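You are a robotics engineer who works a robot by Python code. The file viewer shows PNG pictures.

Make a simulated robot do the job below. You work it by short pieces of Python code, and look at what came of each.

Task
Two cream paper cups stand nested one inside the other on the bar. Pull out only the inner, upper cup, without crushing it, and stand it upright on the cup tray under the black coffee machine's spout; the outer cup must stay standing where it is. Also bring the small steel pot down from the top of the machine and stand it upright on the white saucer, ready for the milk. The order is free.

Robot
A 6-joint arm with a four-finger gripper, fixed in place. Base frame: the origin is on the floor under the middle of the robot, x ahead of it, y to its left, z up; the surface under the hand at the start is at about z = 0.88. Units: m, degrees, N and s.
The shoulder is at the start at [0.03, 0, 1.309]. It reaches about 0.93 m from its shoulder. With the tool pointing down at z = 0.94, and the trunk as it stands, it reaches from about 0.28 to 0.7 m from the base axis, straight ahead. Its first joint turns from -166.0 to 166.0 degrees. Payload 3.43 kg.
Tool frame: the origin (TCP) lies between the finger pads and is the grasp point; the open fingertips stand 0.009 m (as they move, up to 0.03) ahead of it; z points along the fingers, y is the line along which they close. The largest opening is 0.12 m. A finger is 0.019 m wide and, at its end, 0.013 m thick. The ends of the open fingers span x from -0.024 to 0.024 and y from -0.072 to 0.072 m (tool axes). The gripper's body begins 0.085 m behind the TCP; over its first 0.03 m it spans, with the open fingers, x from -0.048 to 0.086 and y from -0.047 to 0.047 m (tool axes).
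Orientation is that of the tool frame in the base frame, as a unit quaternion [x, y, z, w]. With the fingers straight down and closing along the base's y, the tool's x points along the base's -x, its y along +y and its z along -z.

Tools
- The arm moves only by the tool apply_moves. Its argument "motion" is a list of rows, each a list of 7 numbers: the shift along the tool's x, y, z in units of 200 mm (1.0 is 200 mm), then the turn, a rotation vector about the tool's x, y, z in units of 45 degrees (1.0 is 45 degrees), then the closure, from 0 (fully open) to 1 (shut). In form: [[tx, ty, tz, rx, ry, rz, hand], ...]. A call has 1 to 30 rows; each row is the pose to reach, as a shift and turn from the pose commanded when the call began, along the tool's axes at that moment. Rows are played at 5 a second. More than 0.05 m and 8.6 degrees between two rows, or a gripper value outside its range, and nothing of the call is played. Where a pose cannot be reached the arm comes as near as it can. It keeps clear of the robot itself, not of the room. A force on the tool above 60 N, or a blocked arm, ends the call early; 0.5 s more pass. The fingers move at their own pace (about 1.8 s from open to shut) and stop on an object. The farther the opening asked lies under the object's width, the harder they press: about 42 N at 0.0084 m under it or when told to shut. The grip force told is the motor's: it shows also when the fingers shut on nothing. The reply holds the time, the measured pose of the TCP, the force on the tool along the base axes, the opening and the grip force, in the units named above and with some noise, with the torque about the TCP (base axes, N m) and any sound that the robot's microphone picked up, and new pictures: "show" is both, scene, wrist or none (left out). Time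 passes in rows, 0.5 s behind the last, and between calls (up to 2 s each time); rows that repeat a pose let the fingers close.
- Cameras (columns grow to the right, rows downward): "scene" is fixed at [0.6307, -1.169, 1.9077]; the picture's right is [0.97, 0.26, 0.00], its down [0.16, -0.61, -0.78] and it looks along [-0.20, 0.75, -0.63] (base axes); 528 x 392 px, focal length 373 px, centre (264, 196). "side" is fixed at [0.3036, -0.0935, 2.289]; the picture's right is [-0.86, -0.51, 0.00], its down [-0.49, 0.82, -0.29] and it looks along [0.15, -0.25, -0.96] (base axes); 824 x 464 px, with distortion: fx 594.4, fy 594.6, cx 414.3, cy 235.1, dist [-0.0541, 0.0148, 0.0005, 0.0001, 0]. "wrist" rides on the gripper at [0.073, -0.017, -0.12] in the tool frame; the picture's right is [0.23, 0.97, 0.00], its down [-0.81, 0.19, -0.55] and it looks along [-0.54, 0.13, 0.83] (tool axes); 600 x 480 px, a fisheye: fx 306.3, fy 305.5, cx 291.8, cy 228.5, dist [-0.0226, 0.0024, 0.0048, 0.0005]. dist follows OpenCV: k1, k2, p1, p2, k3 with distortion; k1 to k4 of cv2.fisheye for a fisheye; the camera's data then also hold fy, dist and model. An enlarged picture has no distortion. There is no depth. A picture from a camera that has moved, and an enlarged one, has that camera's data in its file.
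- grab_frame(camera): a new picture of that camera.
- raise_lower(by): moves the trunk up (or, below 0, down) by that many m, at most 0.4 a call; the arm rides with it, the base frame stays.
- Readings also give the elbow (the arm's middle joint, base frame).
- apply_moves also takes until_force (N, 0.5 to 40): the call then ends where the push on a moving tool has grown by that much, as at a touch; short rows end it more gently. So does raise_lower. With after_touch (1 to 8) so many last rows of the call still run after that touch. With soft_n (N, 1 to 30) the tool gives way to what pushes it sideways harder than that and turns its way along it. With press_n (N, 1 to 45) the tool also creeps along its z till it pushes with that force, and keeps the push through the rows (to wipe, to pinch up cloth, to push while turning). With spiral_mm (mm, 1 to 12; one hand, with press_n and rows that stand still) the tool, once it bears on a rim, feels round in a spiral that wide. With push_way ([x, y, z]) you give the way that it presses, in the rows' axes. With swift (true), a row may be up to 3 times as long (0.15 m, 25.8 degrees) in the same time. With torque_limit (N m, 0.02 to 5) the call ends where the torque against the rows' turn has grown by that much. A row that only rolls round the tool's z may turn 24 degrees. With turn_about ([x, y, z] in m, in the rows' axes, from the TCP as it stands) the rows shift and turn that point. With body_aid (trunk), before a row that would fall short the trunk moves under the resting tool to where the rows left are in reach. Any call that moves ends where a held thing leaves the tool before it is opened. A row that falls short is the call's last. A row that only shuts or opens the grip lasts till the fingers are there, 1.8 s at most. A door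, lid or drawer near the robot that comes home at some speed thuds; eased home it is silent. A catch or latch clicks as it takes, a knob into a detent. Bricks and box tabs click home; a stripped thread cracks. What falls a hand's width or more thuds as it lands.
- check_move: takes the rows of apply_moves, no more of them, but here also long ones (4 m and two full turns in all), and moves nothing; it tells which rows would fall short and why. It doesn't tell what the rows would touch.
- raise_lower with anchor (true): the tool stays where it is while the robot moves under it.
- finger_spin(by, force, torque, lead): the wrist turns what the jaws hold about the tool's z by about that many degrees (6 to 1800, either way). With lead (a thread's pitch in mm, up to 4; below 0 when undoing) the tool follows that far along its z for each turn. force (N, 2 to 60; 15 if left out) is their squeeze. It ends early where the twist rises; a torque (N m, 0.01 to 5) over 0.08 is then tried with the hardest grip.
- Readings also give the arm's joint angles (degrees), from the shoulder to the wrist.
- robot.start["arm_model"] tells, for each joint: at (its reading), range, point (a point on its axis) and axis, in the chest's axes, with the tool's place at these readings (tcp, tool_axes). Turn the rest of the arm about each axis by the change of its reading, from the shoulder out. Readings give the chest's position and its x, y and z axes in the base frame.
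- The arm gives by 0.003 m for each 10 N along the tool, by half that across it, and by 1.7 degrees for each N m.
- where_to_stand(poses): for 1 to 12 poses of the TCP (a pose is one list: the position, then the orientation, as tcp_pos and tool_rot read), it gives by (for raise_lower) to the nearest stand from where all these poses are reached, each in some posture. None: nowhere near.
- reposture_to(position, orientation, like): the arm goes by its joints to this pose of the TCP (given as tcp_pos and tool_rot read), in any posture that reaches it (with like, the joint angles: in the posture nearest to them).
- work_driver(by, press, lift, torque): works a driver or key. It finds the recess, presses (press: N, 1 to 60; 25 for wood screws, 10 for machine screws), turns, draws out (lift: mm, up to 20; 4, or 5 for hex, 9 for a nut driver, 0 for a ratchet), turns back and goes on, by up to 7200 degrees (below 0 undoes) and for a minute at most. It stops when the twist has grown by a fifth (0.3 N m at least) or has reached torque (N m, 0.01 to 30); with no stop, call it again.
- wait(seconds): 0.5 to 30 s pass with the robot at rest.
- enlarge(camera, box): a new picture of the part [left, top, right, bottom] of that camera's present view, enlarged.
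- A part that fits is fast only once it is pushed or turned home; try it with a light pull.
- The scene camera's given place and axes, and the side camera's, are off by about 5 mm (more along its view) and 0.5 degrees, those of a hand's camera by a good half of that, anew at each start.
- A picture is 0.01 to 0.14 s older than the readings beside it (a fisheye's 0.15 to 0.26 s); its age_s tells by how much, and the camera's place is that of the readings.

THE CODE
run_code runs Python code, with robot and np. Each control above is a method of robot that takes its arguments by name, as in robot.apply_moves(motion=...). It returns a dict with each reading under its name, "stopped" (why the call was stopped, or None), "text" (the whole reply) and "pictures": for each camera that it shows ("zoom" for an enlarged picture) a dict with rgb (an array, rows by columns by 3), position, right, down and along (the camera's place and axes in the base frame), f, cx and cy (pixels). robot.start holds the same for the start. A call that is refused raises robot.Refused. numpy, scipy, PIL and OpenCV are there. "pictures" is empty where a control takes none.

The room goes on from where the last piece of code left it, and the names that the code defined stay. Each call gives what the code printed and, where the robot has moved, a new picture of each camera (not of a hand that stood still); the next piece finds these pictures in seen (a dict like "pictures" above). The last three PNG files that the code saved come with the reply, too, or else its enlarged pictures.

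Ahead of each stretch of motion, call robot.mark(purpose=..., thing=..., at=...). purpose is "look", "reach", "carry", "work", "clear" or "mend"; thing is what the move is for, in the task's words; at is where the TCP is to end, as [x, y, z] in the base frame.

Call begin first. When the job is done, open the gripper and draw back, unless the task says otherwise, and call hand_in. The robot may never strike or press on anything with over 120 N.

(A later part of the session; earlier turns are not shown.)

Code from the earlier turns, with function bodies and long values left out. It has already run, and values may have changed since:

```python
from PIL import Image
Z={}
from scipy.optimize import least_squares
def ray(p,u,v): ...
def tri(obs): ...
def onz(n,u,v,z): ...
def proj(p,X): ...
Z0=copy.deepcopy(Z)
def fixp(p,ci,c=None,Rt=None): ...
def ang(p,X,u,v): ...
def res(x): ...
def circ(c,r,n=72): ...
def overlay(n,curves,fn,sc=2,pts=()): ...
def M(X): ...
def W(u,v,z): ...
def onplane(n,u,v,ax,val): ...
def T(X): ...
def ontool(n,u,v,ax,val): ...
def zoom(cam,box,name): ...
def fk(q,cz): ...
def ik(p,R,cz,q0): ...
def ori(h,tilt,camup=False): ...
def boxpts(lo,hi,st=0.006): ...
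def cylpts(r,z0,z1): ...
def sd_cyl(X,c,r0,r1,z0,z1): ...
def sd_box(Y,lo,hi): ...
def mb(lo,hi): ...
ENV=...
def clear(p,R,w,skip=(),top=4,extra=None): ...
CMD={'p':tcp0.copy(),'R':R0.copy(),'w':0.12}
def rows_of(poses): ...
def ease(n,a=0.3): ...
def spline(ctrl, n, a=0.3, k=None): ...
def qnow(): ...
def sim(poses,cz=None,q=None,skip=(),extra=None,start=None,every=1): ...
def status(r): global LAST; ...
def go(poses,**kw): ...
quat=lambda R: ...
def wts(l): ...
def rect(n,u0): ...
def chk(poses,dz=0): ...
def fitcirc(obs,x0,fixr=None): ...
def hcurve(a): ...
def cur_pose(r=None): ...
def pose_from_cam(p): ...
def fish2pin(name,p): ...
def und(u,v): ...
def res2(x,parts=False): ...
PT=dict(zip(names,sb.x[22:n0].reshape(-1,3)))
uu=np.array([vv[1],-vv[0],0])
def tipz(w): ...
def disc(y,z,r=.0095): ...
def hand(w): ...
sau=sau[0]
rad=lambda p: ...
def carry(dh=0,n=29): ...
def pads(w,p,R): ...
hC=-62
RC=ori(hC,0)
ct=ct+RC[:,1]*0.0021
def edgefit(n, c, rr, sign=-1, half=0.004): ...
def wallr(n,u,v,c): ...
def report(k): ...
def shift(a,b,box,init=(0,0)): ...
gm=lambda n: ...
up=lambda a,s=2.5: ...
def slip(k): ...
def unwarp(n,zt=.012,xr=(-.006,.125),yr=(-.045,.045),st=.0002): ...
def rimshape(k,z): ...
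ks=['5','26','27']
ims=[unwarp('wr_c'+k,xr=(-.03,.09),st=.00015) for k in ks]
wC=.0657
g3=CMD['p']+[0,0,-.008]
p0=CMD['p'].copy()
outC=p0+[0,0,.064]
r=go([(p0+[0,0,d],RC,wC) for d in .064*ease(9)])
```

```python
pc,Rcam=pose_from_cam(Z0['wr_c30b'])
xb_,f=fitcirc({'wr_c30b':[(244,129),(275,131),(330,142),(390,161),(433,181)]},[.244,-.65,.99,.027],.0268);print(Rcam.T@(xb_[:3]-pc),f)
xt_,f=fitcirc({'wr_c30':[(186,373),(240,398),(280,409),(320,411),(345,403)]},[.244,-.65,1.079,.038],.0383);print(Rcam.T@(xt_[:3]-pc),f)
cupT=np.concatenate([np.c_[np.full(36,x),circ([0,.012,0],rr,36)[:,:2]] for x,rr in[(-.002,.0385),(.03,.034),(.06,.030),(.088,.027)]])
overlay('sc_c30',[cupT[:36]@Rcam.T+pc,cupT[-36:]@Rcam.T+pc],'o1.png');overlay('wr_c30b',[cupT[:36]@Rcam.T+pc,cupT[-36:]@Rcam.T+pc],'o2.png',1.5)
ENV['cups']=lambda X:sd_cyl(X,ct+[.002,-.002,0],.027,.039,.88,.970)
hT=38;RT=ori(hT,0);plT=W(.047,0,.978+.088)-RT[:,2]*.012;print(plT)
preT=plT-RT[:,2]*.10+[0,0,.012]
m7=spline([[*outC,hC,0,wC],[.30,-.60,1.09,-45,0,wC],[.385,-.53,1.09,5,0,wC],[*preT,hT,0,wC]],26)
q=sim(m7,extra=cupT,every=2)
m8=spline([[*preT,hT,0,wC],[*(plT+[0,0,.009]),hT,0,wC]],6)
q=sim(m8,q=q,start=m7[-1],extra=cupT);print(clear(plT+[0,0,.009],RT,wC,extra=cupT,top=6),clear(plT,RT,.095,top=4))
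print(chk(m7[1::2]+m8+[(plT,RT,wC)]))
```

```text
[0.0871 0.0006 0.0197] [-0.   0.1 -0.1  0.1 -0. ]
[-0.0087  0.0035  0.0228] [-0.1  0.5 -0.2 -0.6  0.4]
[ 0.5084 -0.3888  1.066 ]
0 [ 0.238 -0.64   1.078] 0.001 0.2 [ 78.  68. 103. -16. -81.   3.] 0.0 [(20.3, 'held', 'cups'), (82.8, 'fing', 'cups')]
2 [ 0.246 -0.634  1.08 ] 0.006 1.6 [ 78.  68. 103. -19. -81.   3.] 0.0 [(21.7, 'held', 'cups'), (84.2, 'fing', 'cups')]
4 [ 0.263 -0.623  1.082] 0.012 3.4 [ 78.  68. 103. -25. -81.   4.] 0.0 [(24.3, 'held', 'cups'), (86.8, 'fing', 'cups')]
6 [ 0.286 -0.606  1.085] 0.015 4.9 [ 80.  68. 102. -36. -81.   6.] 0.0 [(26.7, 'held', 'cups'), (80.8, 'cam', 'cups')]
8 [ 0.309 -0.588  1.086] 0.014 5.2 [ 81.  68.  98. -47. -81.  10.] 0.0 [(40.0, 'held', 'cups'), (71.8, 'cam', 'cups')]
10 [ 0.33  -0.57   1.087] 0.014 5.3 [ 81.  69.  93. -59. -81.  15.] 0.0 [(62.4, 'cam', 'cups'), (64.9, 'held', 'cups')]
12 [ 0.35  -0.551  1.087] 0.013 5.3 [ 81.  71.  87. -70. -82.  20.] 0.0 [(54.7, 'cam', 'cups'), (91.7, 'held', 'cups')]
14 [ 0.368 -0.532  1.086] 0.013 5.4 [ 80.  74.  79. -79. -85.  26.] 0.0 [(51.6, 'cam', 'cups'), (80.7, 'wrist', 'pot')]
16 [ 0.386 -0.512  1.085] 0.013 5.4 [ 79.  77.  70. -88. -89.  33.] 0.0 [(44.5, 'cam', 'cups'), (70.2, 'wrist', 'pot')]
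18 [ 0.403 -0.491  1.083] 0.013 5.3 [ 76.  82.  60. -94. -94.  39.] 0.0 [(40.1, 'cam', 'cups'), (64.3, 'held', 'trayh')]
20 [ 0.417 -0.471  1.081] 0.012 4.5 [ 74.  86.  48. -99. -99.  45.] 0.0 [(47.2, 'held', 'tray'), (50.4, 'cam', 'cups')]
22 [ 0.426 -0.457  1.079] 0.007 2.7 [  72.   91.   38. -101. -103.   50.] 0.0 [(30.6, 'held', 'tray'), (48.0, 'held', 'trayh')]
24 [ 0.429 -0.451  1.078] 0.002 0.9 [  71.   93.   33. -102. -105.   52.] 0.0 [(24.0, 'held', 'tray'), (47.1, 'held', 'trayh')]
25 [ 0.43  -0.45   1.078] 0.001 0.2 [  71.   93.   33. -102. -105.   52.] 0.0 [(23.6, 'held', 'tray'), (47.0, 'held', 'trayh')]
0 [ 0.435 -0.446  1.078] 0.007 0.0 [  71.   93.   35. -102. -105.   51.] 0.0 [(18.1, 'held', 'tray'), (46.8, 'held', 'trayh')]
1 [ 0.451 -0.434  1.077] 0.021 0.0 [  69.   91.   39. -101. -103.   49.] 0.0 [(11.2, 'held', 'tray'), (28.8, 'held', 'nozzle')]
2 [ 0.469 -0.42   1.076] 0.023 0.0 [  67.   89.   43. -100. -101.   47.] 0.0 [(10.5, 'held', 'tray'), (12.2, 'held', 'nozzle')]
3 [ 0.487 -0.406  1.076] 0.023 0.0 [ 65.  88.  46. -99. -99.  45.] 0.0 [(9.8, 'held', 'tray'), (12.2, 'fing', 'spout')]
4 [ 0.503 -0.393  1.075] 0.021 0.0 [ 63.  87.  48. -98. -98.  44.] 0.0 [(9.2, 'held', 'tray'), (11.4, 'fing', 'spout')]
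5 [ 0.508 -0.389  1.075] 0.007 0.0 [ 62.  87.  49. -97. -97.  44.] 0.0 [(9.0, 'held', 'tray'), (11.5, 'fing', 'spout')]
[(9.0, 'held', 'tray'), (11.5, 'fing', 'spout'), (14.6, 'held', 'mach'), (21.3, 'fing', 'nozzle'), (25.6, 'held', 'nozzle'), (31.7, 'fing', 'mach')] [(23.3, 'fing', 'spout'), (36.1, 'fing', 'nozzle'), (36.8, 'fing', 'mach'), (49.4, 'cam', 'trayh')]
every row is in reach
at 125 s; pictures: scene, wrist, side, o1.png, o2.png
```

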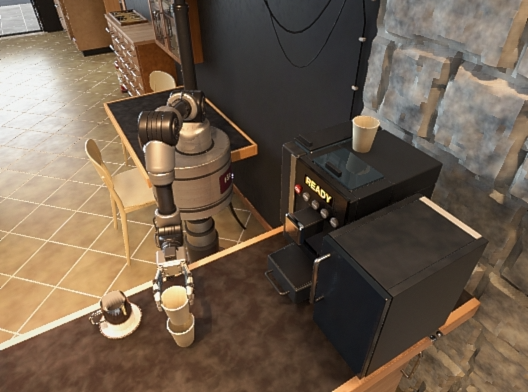

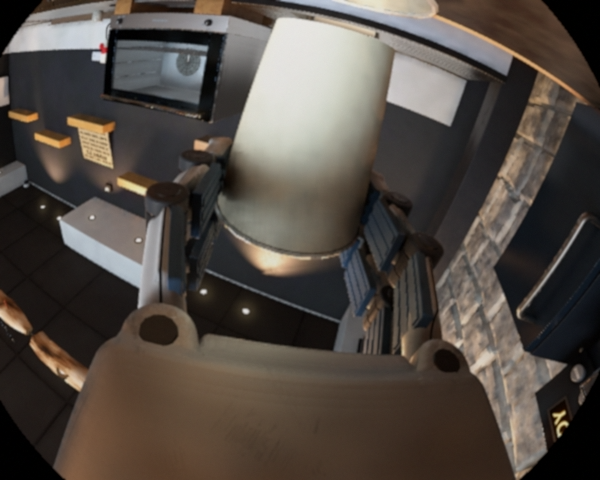

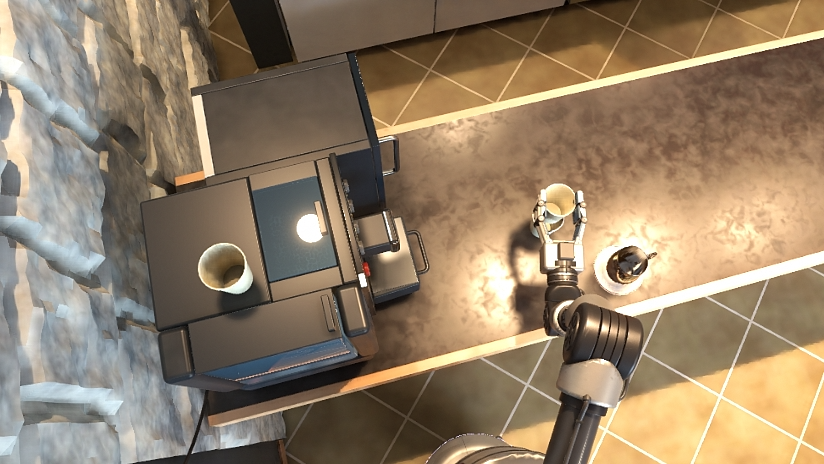

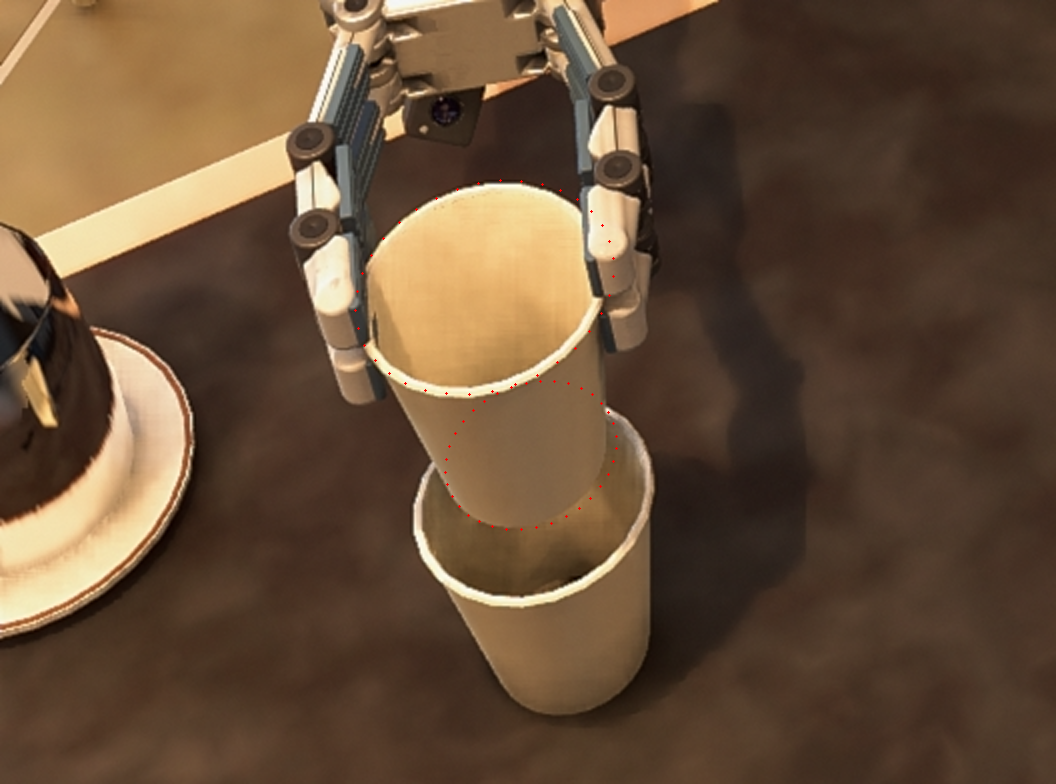

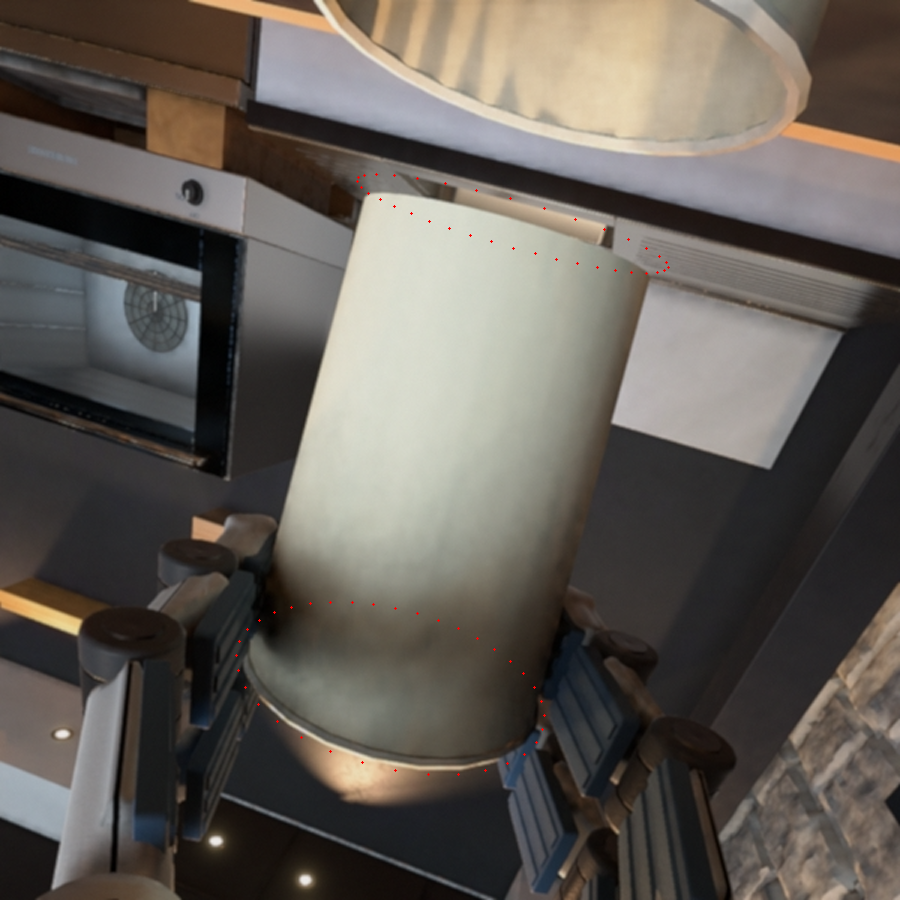

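```python
hT=33;RT=ori(hT,0);plT=W(.047,0,.978+.087)-RT[:,2]*.012
preT=plT-RT[:,2]*.095+[0,0,.013]
CMD['p']=np.array([.239,-.6397,1.0782]);outC=CMD['p'].copy()
m7=spline([[*outC,hC,0,wC],[.30,-.60,1.09,-45,0,wC],[.385,-.525,1.09,2,0,wC],[*preT,hT,0,wC]],25)
c=chk(m7);print(c,min(clear(p,R,w,extra=cupT,top=1) for p,R,w in m7));assert c.startswith('every')
robot.mark(purpose='carry',thing='inner, upper cup',at=[float(a) for a in plT])
r=go(m7)
zoom('wrist',[150,80,460,320],'wr_c31');print('slip in grip',shift('wr_c30','wr_c31',(165,350,345,405)))
zoom('wrist',[130,0,500,340],'wr_t1');zoom('scene',[235,195,335,310],'sc_t1');zoom('side',[345,195,475,310],'sd_t1')
```

```text
every row is in reach [(18.4, 'held', 'tray')]
t: 130.9
tcp_pos: [0.4279, -0.4403, 1.0799]
tool_rot: [-0.2, 0.678, 0.201, 0.678]
force: [0.0, 0.1, 0.2]
torque: [0.02, -0.03, 0.02]
width: 0.0653
gripper_force: 0.7
joint angles: [71.8, 85.2, 0.0, 51.8, -100.8, -100.0, 42.2]
elbow: [0.1404, -0.3386, 1.2926]
joints allow a turn about the tool's z of: [130.0, -210.0]
trunk travel left (down, up): [-0.21, 0.23]
chest position: [-0.0004, -0.0007, 1.2983]
chest axes: [[1.0, 0.0, 0.0], [0.0, 1.0, 0.0], [0.0, 0.0, 1.0]]
err mm [-0.2031 -0.6067  1.9   ] deg [ 0.0777  0.023  -0.0517]
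slip in grip [ 27.33 -38.56]
at 131 s; pictures: scene, wrist, side, wr_t1.png, sc_t1.png, sd_t1.png
```

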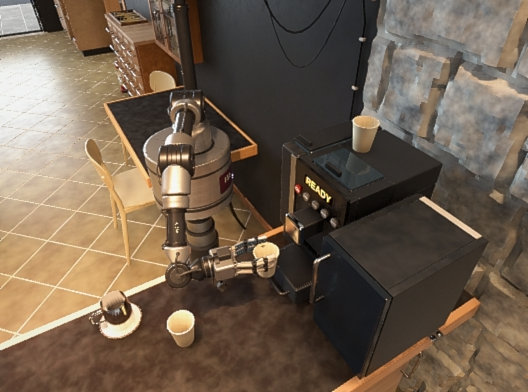

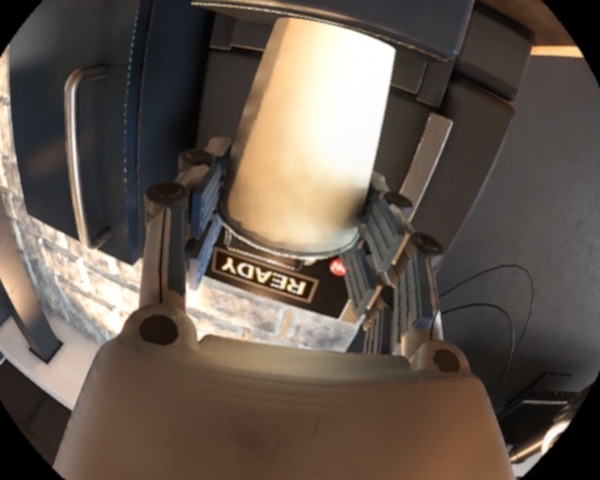

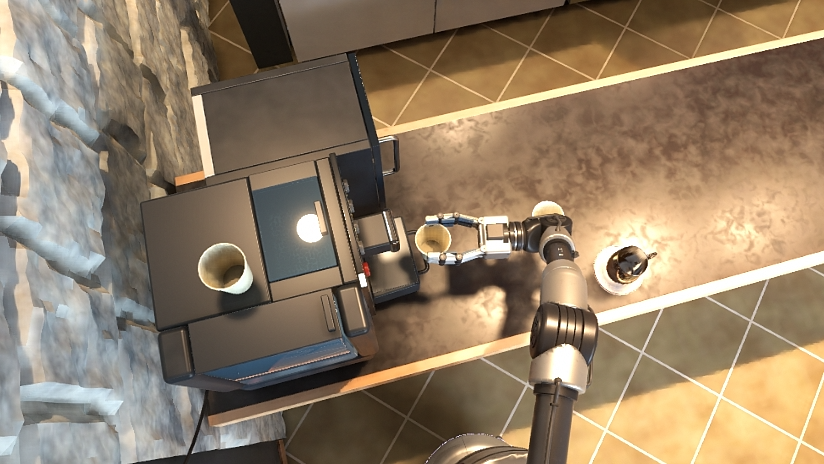

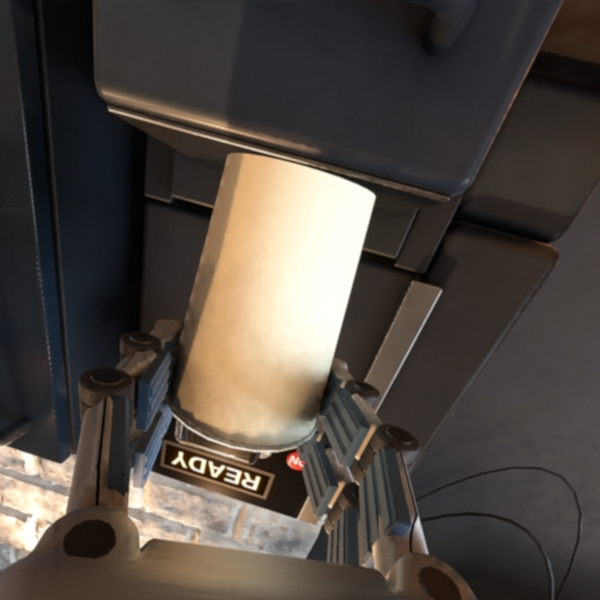

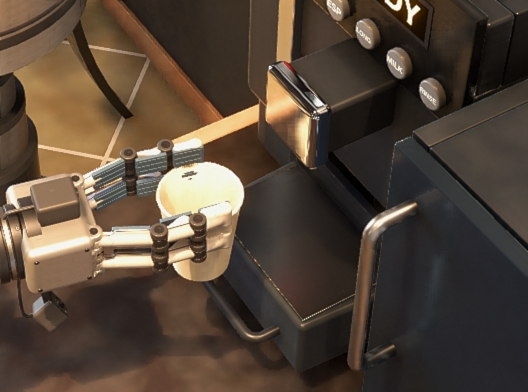

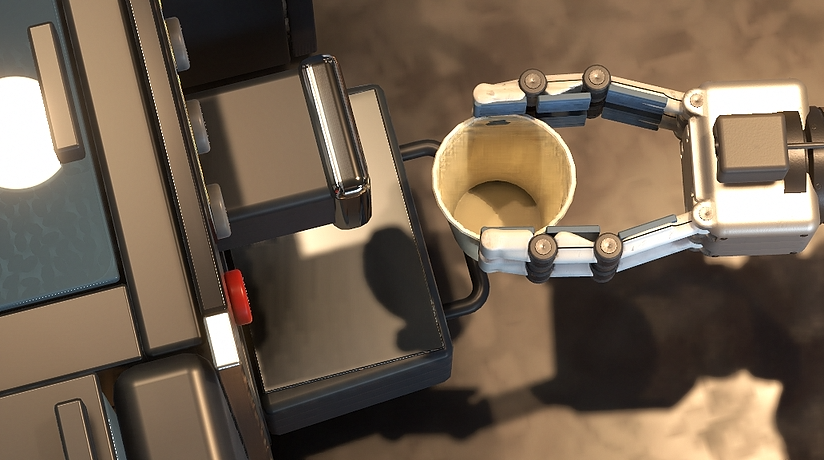

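```python
pc,Rcam=pose_from_cam(Z0['wr_t1']);print(pc,M(pc))
print('tray corners by wrist',M(onplane('wr_t1',107,108,uu,0)),M(onplane('wr_t1',450,198,uu,0)),'ON',M(onplane('wr_t1',295,462,uu,.1)))
K={'k2 +':[('sc_t1',165,144),('sd_t1',544,248)],'k2 -':[('sc_t1',198,219),('sd_t1',533,80)],'k1 +':[('sc_t1',128,153),('sd_t1',610,246)],'k1 -':[('sc_t1',158,230),('sd_t1',598,76)]}
for k,o in K.items(): print(k,Rcam.T@(tri(o)[0]-pc),tri(o)[1])
def intool(n,u,v,z):
    o,d=ray(Z[n],u,v);o=Rcam.T@(o-pc);d=Rcam.T@d;return o+d*(z-o[2])/d[2]
print('base',intool('wr_t1',228,154,.010),intool('wr_t1',376,196,.006),intool('wr_t1',305,165,-.013))
print('nozzle',M(tri([('wr_sp4',378,111),('wr_sp',236,120)])[0]))
zoom('wrist',[205,205,365,290],'wr_t2')
overlay('wr_sp4',[circ(W(.047,0,1.106),.006,16),circ(W(.047,0,1.12),.006,16)],'o1.png',1.5,pts=[W(.032,.035,1.116),W(.032,-.035,1.116),W(.032,.033,1.178),W(.032,-.033,1.178),PT['ON'],PT['ESP']])
```

```text
[ 0.4291 -0.4387  1.0789] [-0.0562  0.0224  1.0789]
tray corners by wrist [ 0.     -0.0764  0.9821] [-0.      0.0793  0.9824] ON [0.1    0.0775 1.2156]
k2 + [-0.0217  0.045  -0.0073] [np.float64(0.1), np.float64(0.1)]
k2 - [-0.0222 -0.047  -0.007 ] [np.float64(0.1), np.float64(0.1)]
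k1 + [-0.0213  0.0453 -0.0415] [np.float64(0.2), np.float64(0.2)]
k1 - [-0.0221 -0.0478 -0.0418] [np.float64(0.2), np.float64(0.2)]
base [ 0.0865 -0.0251  0.01  ] [0.0867 0.0243 0.006 ] [ 0.0866 -0.0033 -0.013 ]
nozzle [0.0377 0.0036 1.1041]
at 131 s; pictures: wr_t2.png, o1.png
```

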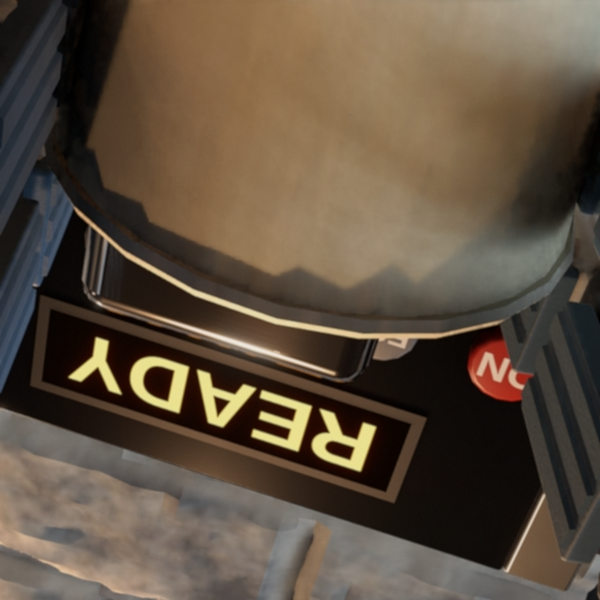

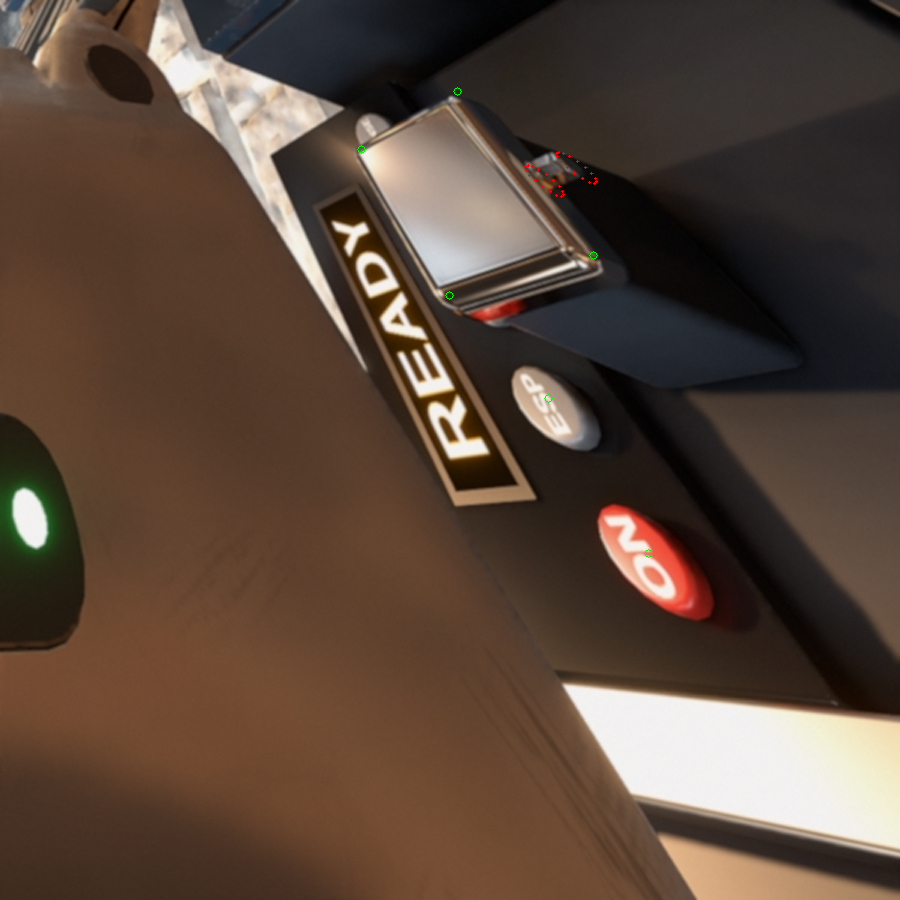

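```python
CMD['p']=np.array([.4286,-.4393,1.0790])
plT=W(.045,0.0005,1.0688)-RT[:,2]*.012
m8=spline([[*CMD['p'],hT,0,wC],[*(plT-RT[:,2]*.02+[0,0,.0095]),hT,0,wC],[*(plT+[0,0,.009]),hT,0,wC],[*(plT+[0,0,.004]),hT,0,wC]],10)
m8=m8[:-1]+[(plT+[0,0,d],RT,wC) for d in(.003,.001,0)]
print(np.array([M(p) for p,_,_ in m8]))
robot.mark(purpose='carry',thing='inner, upper cup',at=[float(a) for a in plT])
r=go(m8)
zoom('wrist',[130,0,500,340],'wr_t3');zoom('wrist',[255,0,415,70],'wr_t4');zoom('scene',[235,195,335,310],'sc_t3')
print(M(pose_from_cam(Z0['wr_t3'])[0]+RT[:,2]*.012))
```

```text
[[-0.0552  0.0219  1.079 ]
 [-0.0478  0.0203  1.0789]
 [-0.0362  0.0178  1.0788]
 [-0.0237  0.0152  1.0786]
 [-0.0112  0.0125  1.0784]
 [ 0.0013  0.0098  1.0781]
 [ 0.0138  0.0072  1.0776]
 [ 0.0254  0.0047  1.0765]
 [ 0.0324  0.0032  1.0744]
 [ 0.0333  0.003   1.0718]
 [ 0.0333  0.003   1.0698]
 [ 0.0333  0.003   1.0688]]
t: 133.5
tcp_pos: [0.5062, -0.3901, 1.0682]
tool_rot: [-0.2, 0.677, 0.201, 0.679]
force: [0.1, -0.3, 1.6]
torque: [0.05, -0.01, 0.02]
width: 0.0657
gripper_force: 1.6
joint angles: [63.0, 83.9, 0.0, 57.6, -94.5, -93.8, 38.5]
elbow: [0.1905, -0.3163, 1.3009]
joints allow a turn about the tool's z of: [130.0, -210.0]
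trunk travel left (down, up): [-0.21, 0.23]
chest position: [-0.0004, -0.0008, 1.2983]
chest axes: [[1.0, 0.0, 0.0], [0.0, 1.0, 0.0], [0.0, 0.0, 1.0]]
err mm [ 0.1898 -1.0848 -0.6   ] deg [ 0.1237 -0.1324 -0.0517]
[0.0473 0.0004 1.0688]
at 134 s; pictures: scene, wrist, side, wr_t3.png, wr_t4.png, sc_t3.png
```

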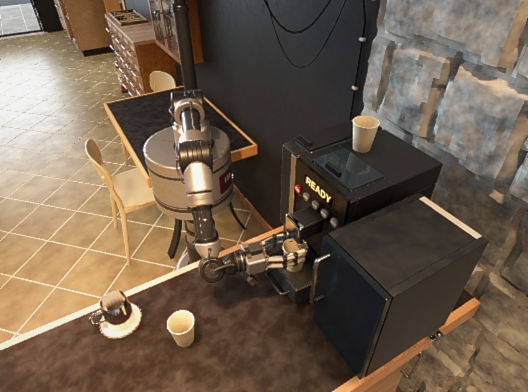

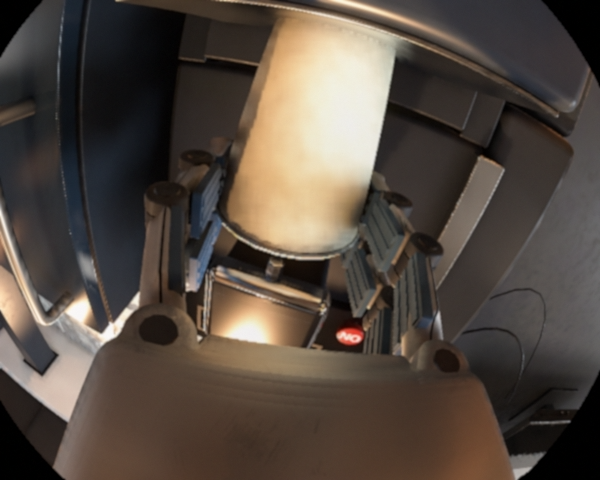

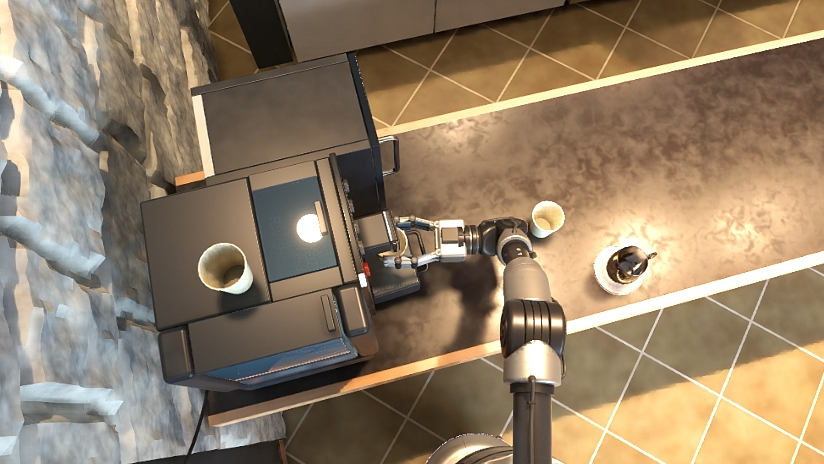

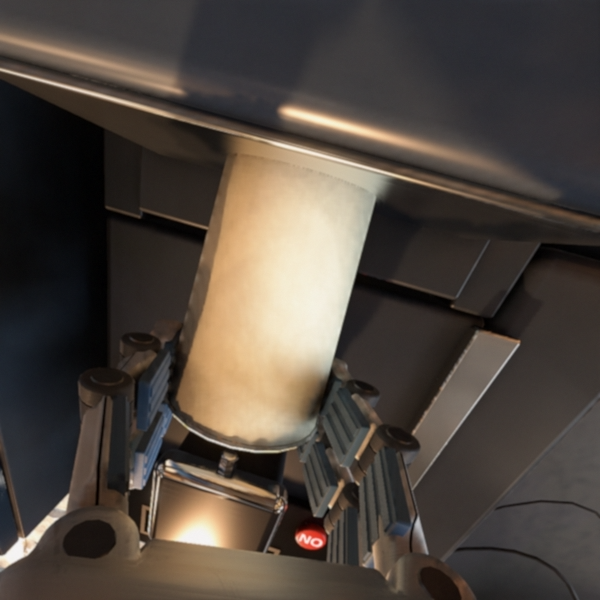

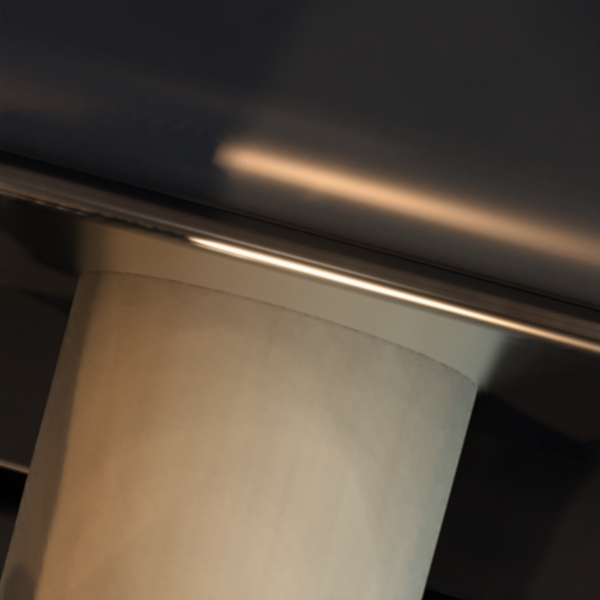

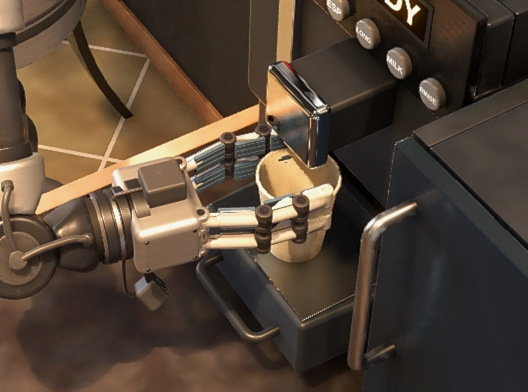

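```python
print('nozzle',M(tri([('wr_sp4',378,111),('wr_sp',236,120),('wr_t3',230,456)])[0]))
p0=CMD['p'].copy();endp=p0-RT[:,2]*.13+[-.005,.012,.05]
m9=spline([[*p0,hT,0,.10],[*(p0-RT[:,2]*.06),hT,0,.10],[*(p0-RT[:,2]*.11+[0,0,.003]),hT,0,.11],[*endp,hT-5,0,.12]],11)
m9=[(p,R,w) for (p,R,_),w in zip(m9,[.10]*5+[.105,.11,.115,.12,.12,.12])]
q=sim(m9,every=2);c=chk(m9);print(c);assert c.startswith('every')
robot.mark(purpose='clear',thing='inner, upper cup',at=[float(a) for a in endp])
r=go([(p0,RT,.074),(p0,RT,.10)]+m9)
zoom('wrist',[170,0,480,260],'wr_e');zoom('scene',[255,205,335,300],'sc_e');zoom('scene',[80,275,215,360],'sc_e2')
```

```text
nozzle [0.04   0.0022 1.1024]
0 [ 0.504 -0.39   1.069] 0.002 0.0 [ 63.  84.  58. -95. -94.  39.] 0.0 [(21.3, 'fing', 'spout'), (37.2, 'fing', 'mach')]
2 [ 0.482 -0.405  1.069] 0.017 0.0 [ 66.  84.  56. -97. -96.  39.] 0.0 [(24.7, 'fing', 'spout'), (43.2, 'fing', 'nozzle')]
4 [ 0.45  -0.424  1.073] 0.019 0.2 [ 69.  84.  55. -99. -98.  40.] 0.0 [(43.2, 'fing', 'spout'), (51.1, 'wrist', 'cups')]
6 [ 0.419 -0.441  1.085] 0.018 0.8 [  73.   82.   57. -101.  -99.   40.] 0.0 [(66.0, 'wrist', 'cups'), (75.7, 'cam', 'cups')]
8 [ 0.397 -0.448  1.109] 0.015 1.3 [  75.   77.   64. -101.  -99.   38.] 0.0 [(74.9, 'cam', 'cups'), (93.9, 'wrist', 'cups')]
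10 [ 0.392 -0.448  1.119] 0.002 0.2 [  76.   75.   67. -101.  -98.   37.] 0.0 [(81.3, 'cam', 'cups'), (105.5, 'wrist', 'cups')]
every row is in reach
t: 137.1
tcp_pos: [0.3906, -0.4505, 1.117]
tool_rot: [-0.171, 0.686, 0.173, 0.686]
force: [-0.3, 0.0, 0.3]
torque: [0.0, 0.0, -0.02]
width: 0.1196
gripper_force: 0.1
joint angles: [75.9, 75.7, 0.0, 66.0, -101.1, -98.7, 37.6]
elbow: [0.1185, -0.3409, 1.3514]
joints allow a turn about the tool's z of: [130.0, -210.0]
trunk travel left (down, up): [-0.21, 0.23]
chest position: [-0.0003, -0.0009, 1.2983]
chest axes: [[1.0, 0.0, -0.0001], [0.0, 1.0, 0.0], [0.0001, 0.0, 1.0]]
err mm [-1.383  -2.6818 -1.8   ] deg [0.1572 0.0392 0.1511]
at 137 s; pictures: scene, wrist, side, wr_e.png, sc_e.png, sc_e2.png
```

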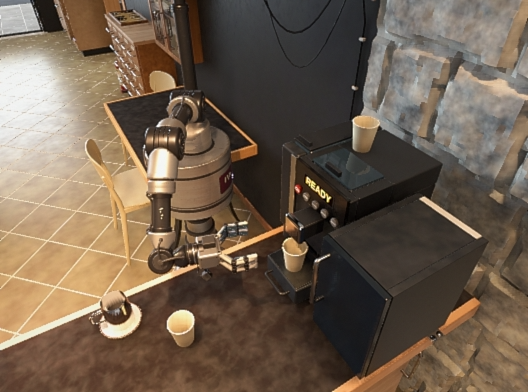

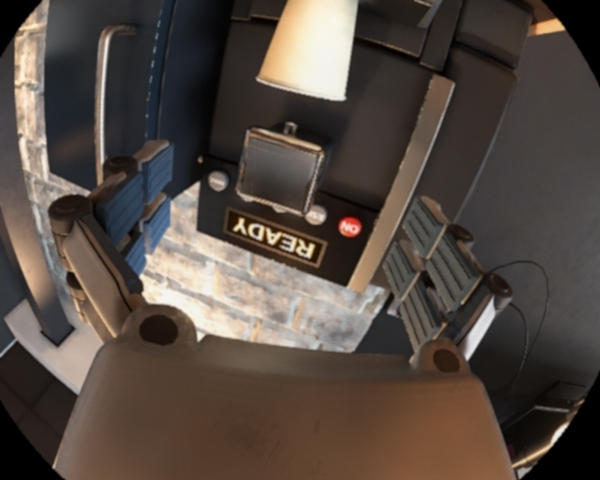

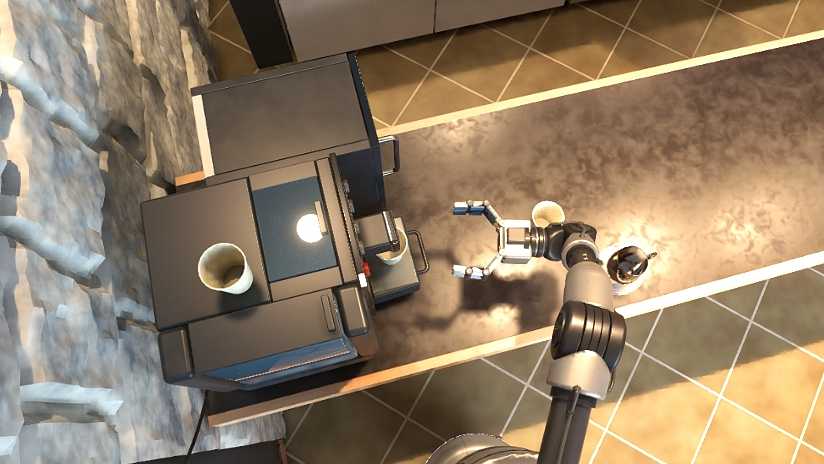

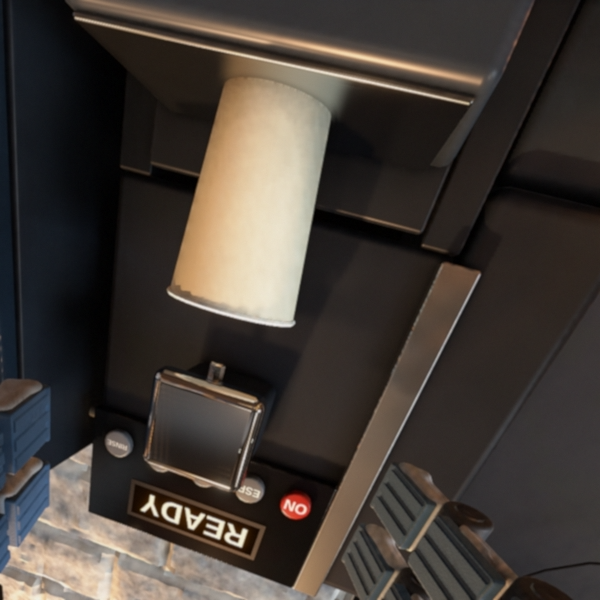

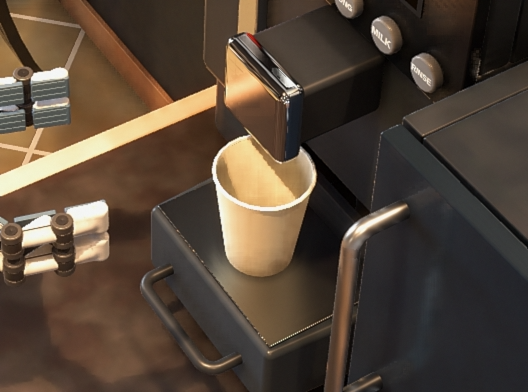

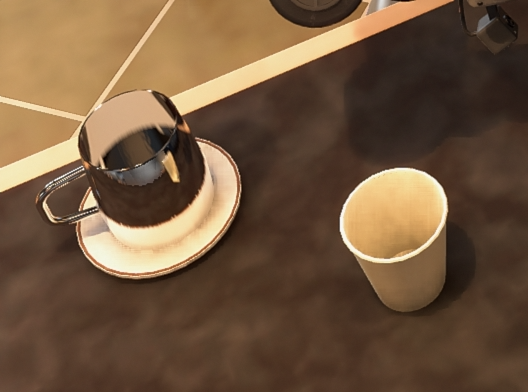

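```python
def onz_circ(n,l,z):
    Q=np.array([onz(n,u,v,z) for u,v in l]);s=least_squares(lambda x:np.hypot(*(Q[:,:2]-x[:2]).T)-x[2],[*Q.mean(0)[:2],.038]);return s.x,s.fun*1000
x,f=onz_circ('sc_e',[(211,172),(222,148),(226,197),(268,211),(305,198),(318,175),(308,152)],1.066);print('inner cup u,v',M([*x[:2],1.066]),x[2],f)
x,f=onz_circ('sc_e2',[(340,223),(364,181),(403,167),(448,205),(422,250),(382,264)],.9665);print('outer cup moved',x[:2]-[.2403,-.6508],x[2])
x,f=onz_circ('sc_e2',[(78,142),(100,103),(140,89),(179,118),(155,158),(115,172)],.985);print('pot off saucer centre',x[:2]-sau[:2],x[2])
zoom('side',[185,230,270,305],'sd_cup2e');print('third cup shift px',shift('sd_cup2','sd_cup2e',(300,170,580,400)))
```

```text
inner cup u,v [0.0463 0.0023 1.066 ] 0.03921307776154644 [ 0.5054 -0.4735 -0.0346  0.0344 -0.5105  0.4644  0.0145]
outer cup moved [ 0.0039 -0.0026] 0.03866855319412361
pot off saucer centre [-0.0003  0.0016] 0.03670870310573623
third cup shift px [0.08 0.03]
at 137 s; pictures: sd_cup2e.png
```

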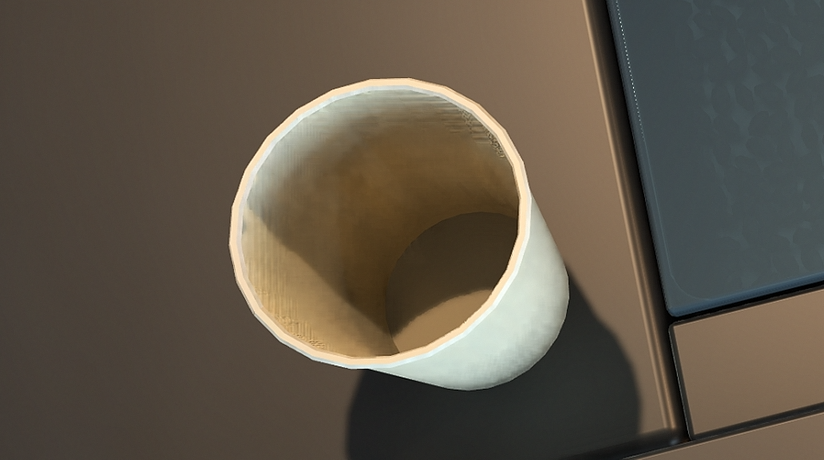

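Request:
hand_in()

```text
Handed in.
```

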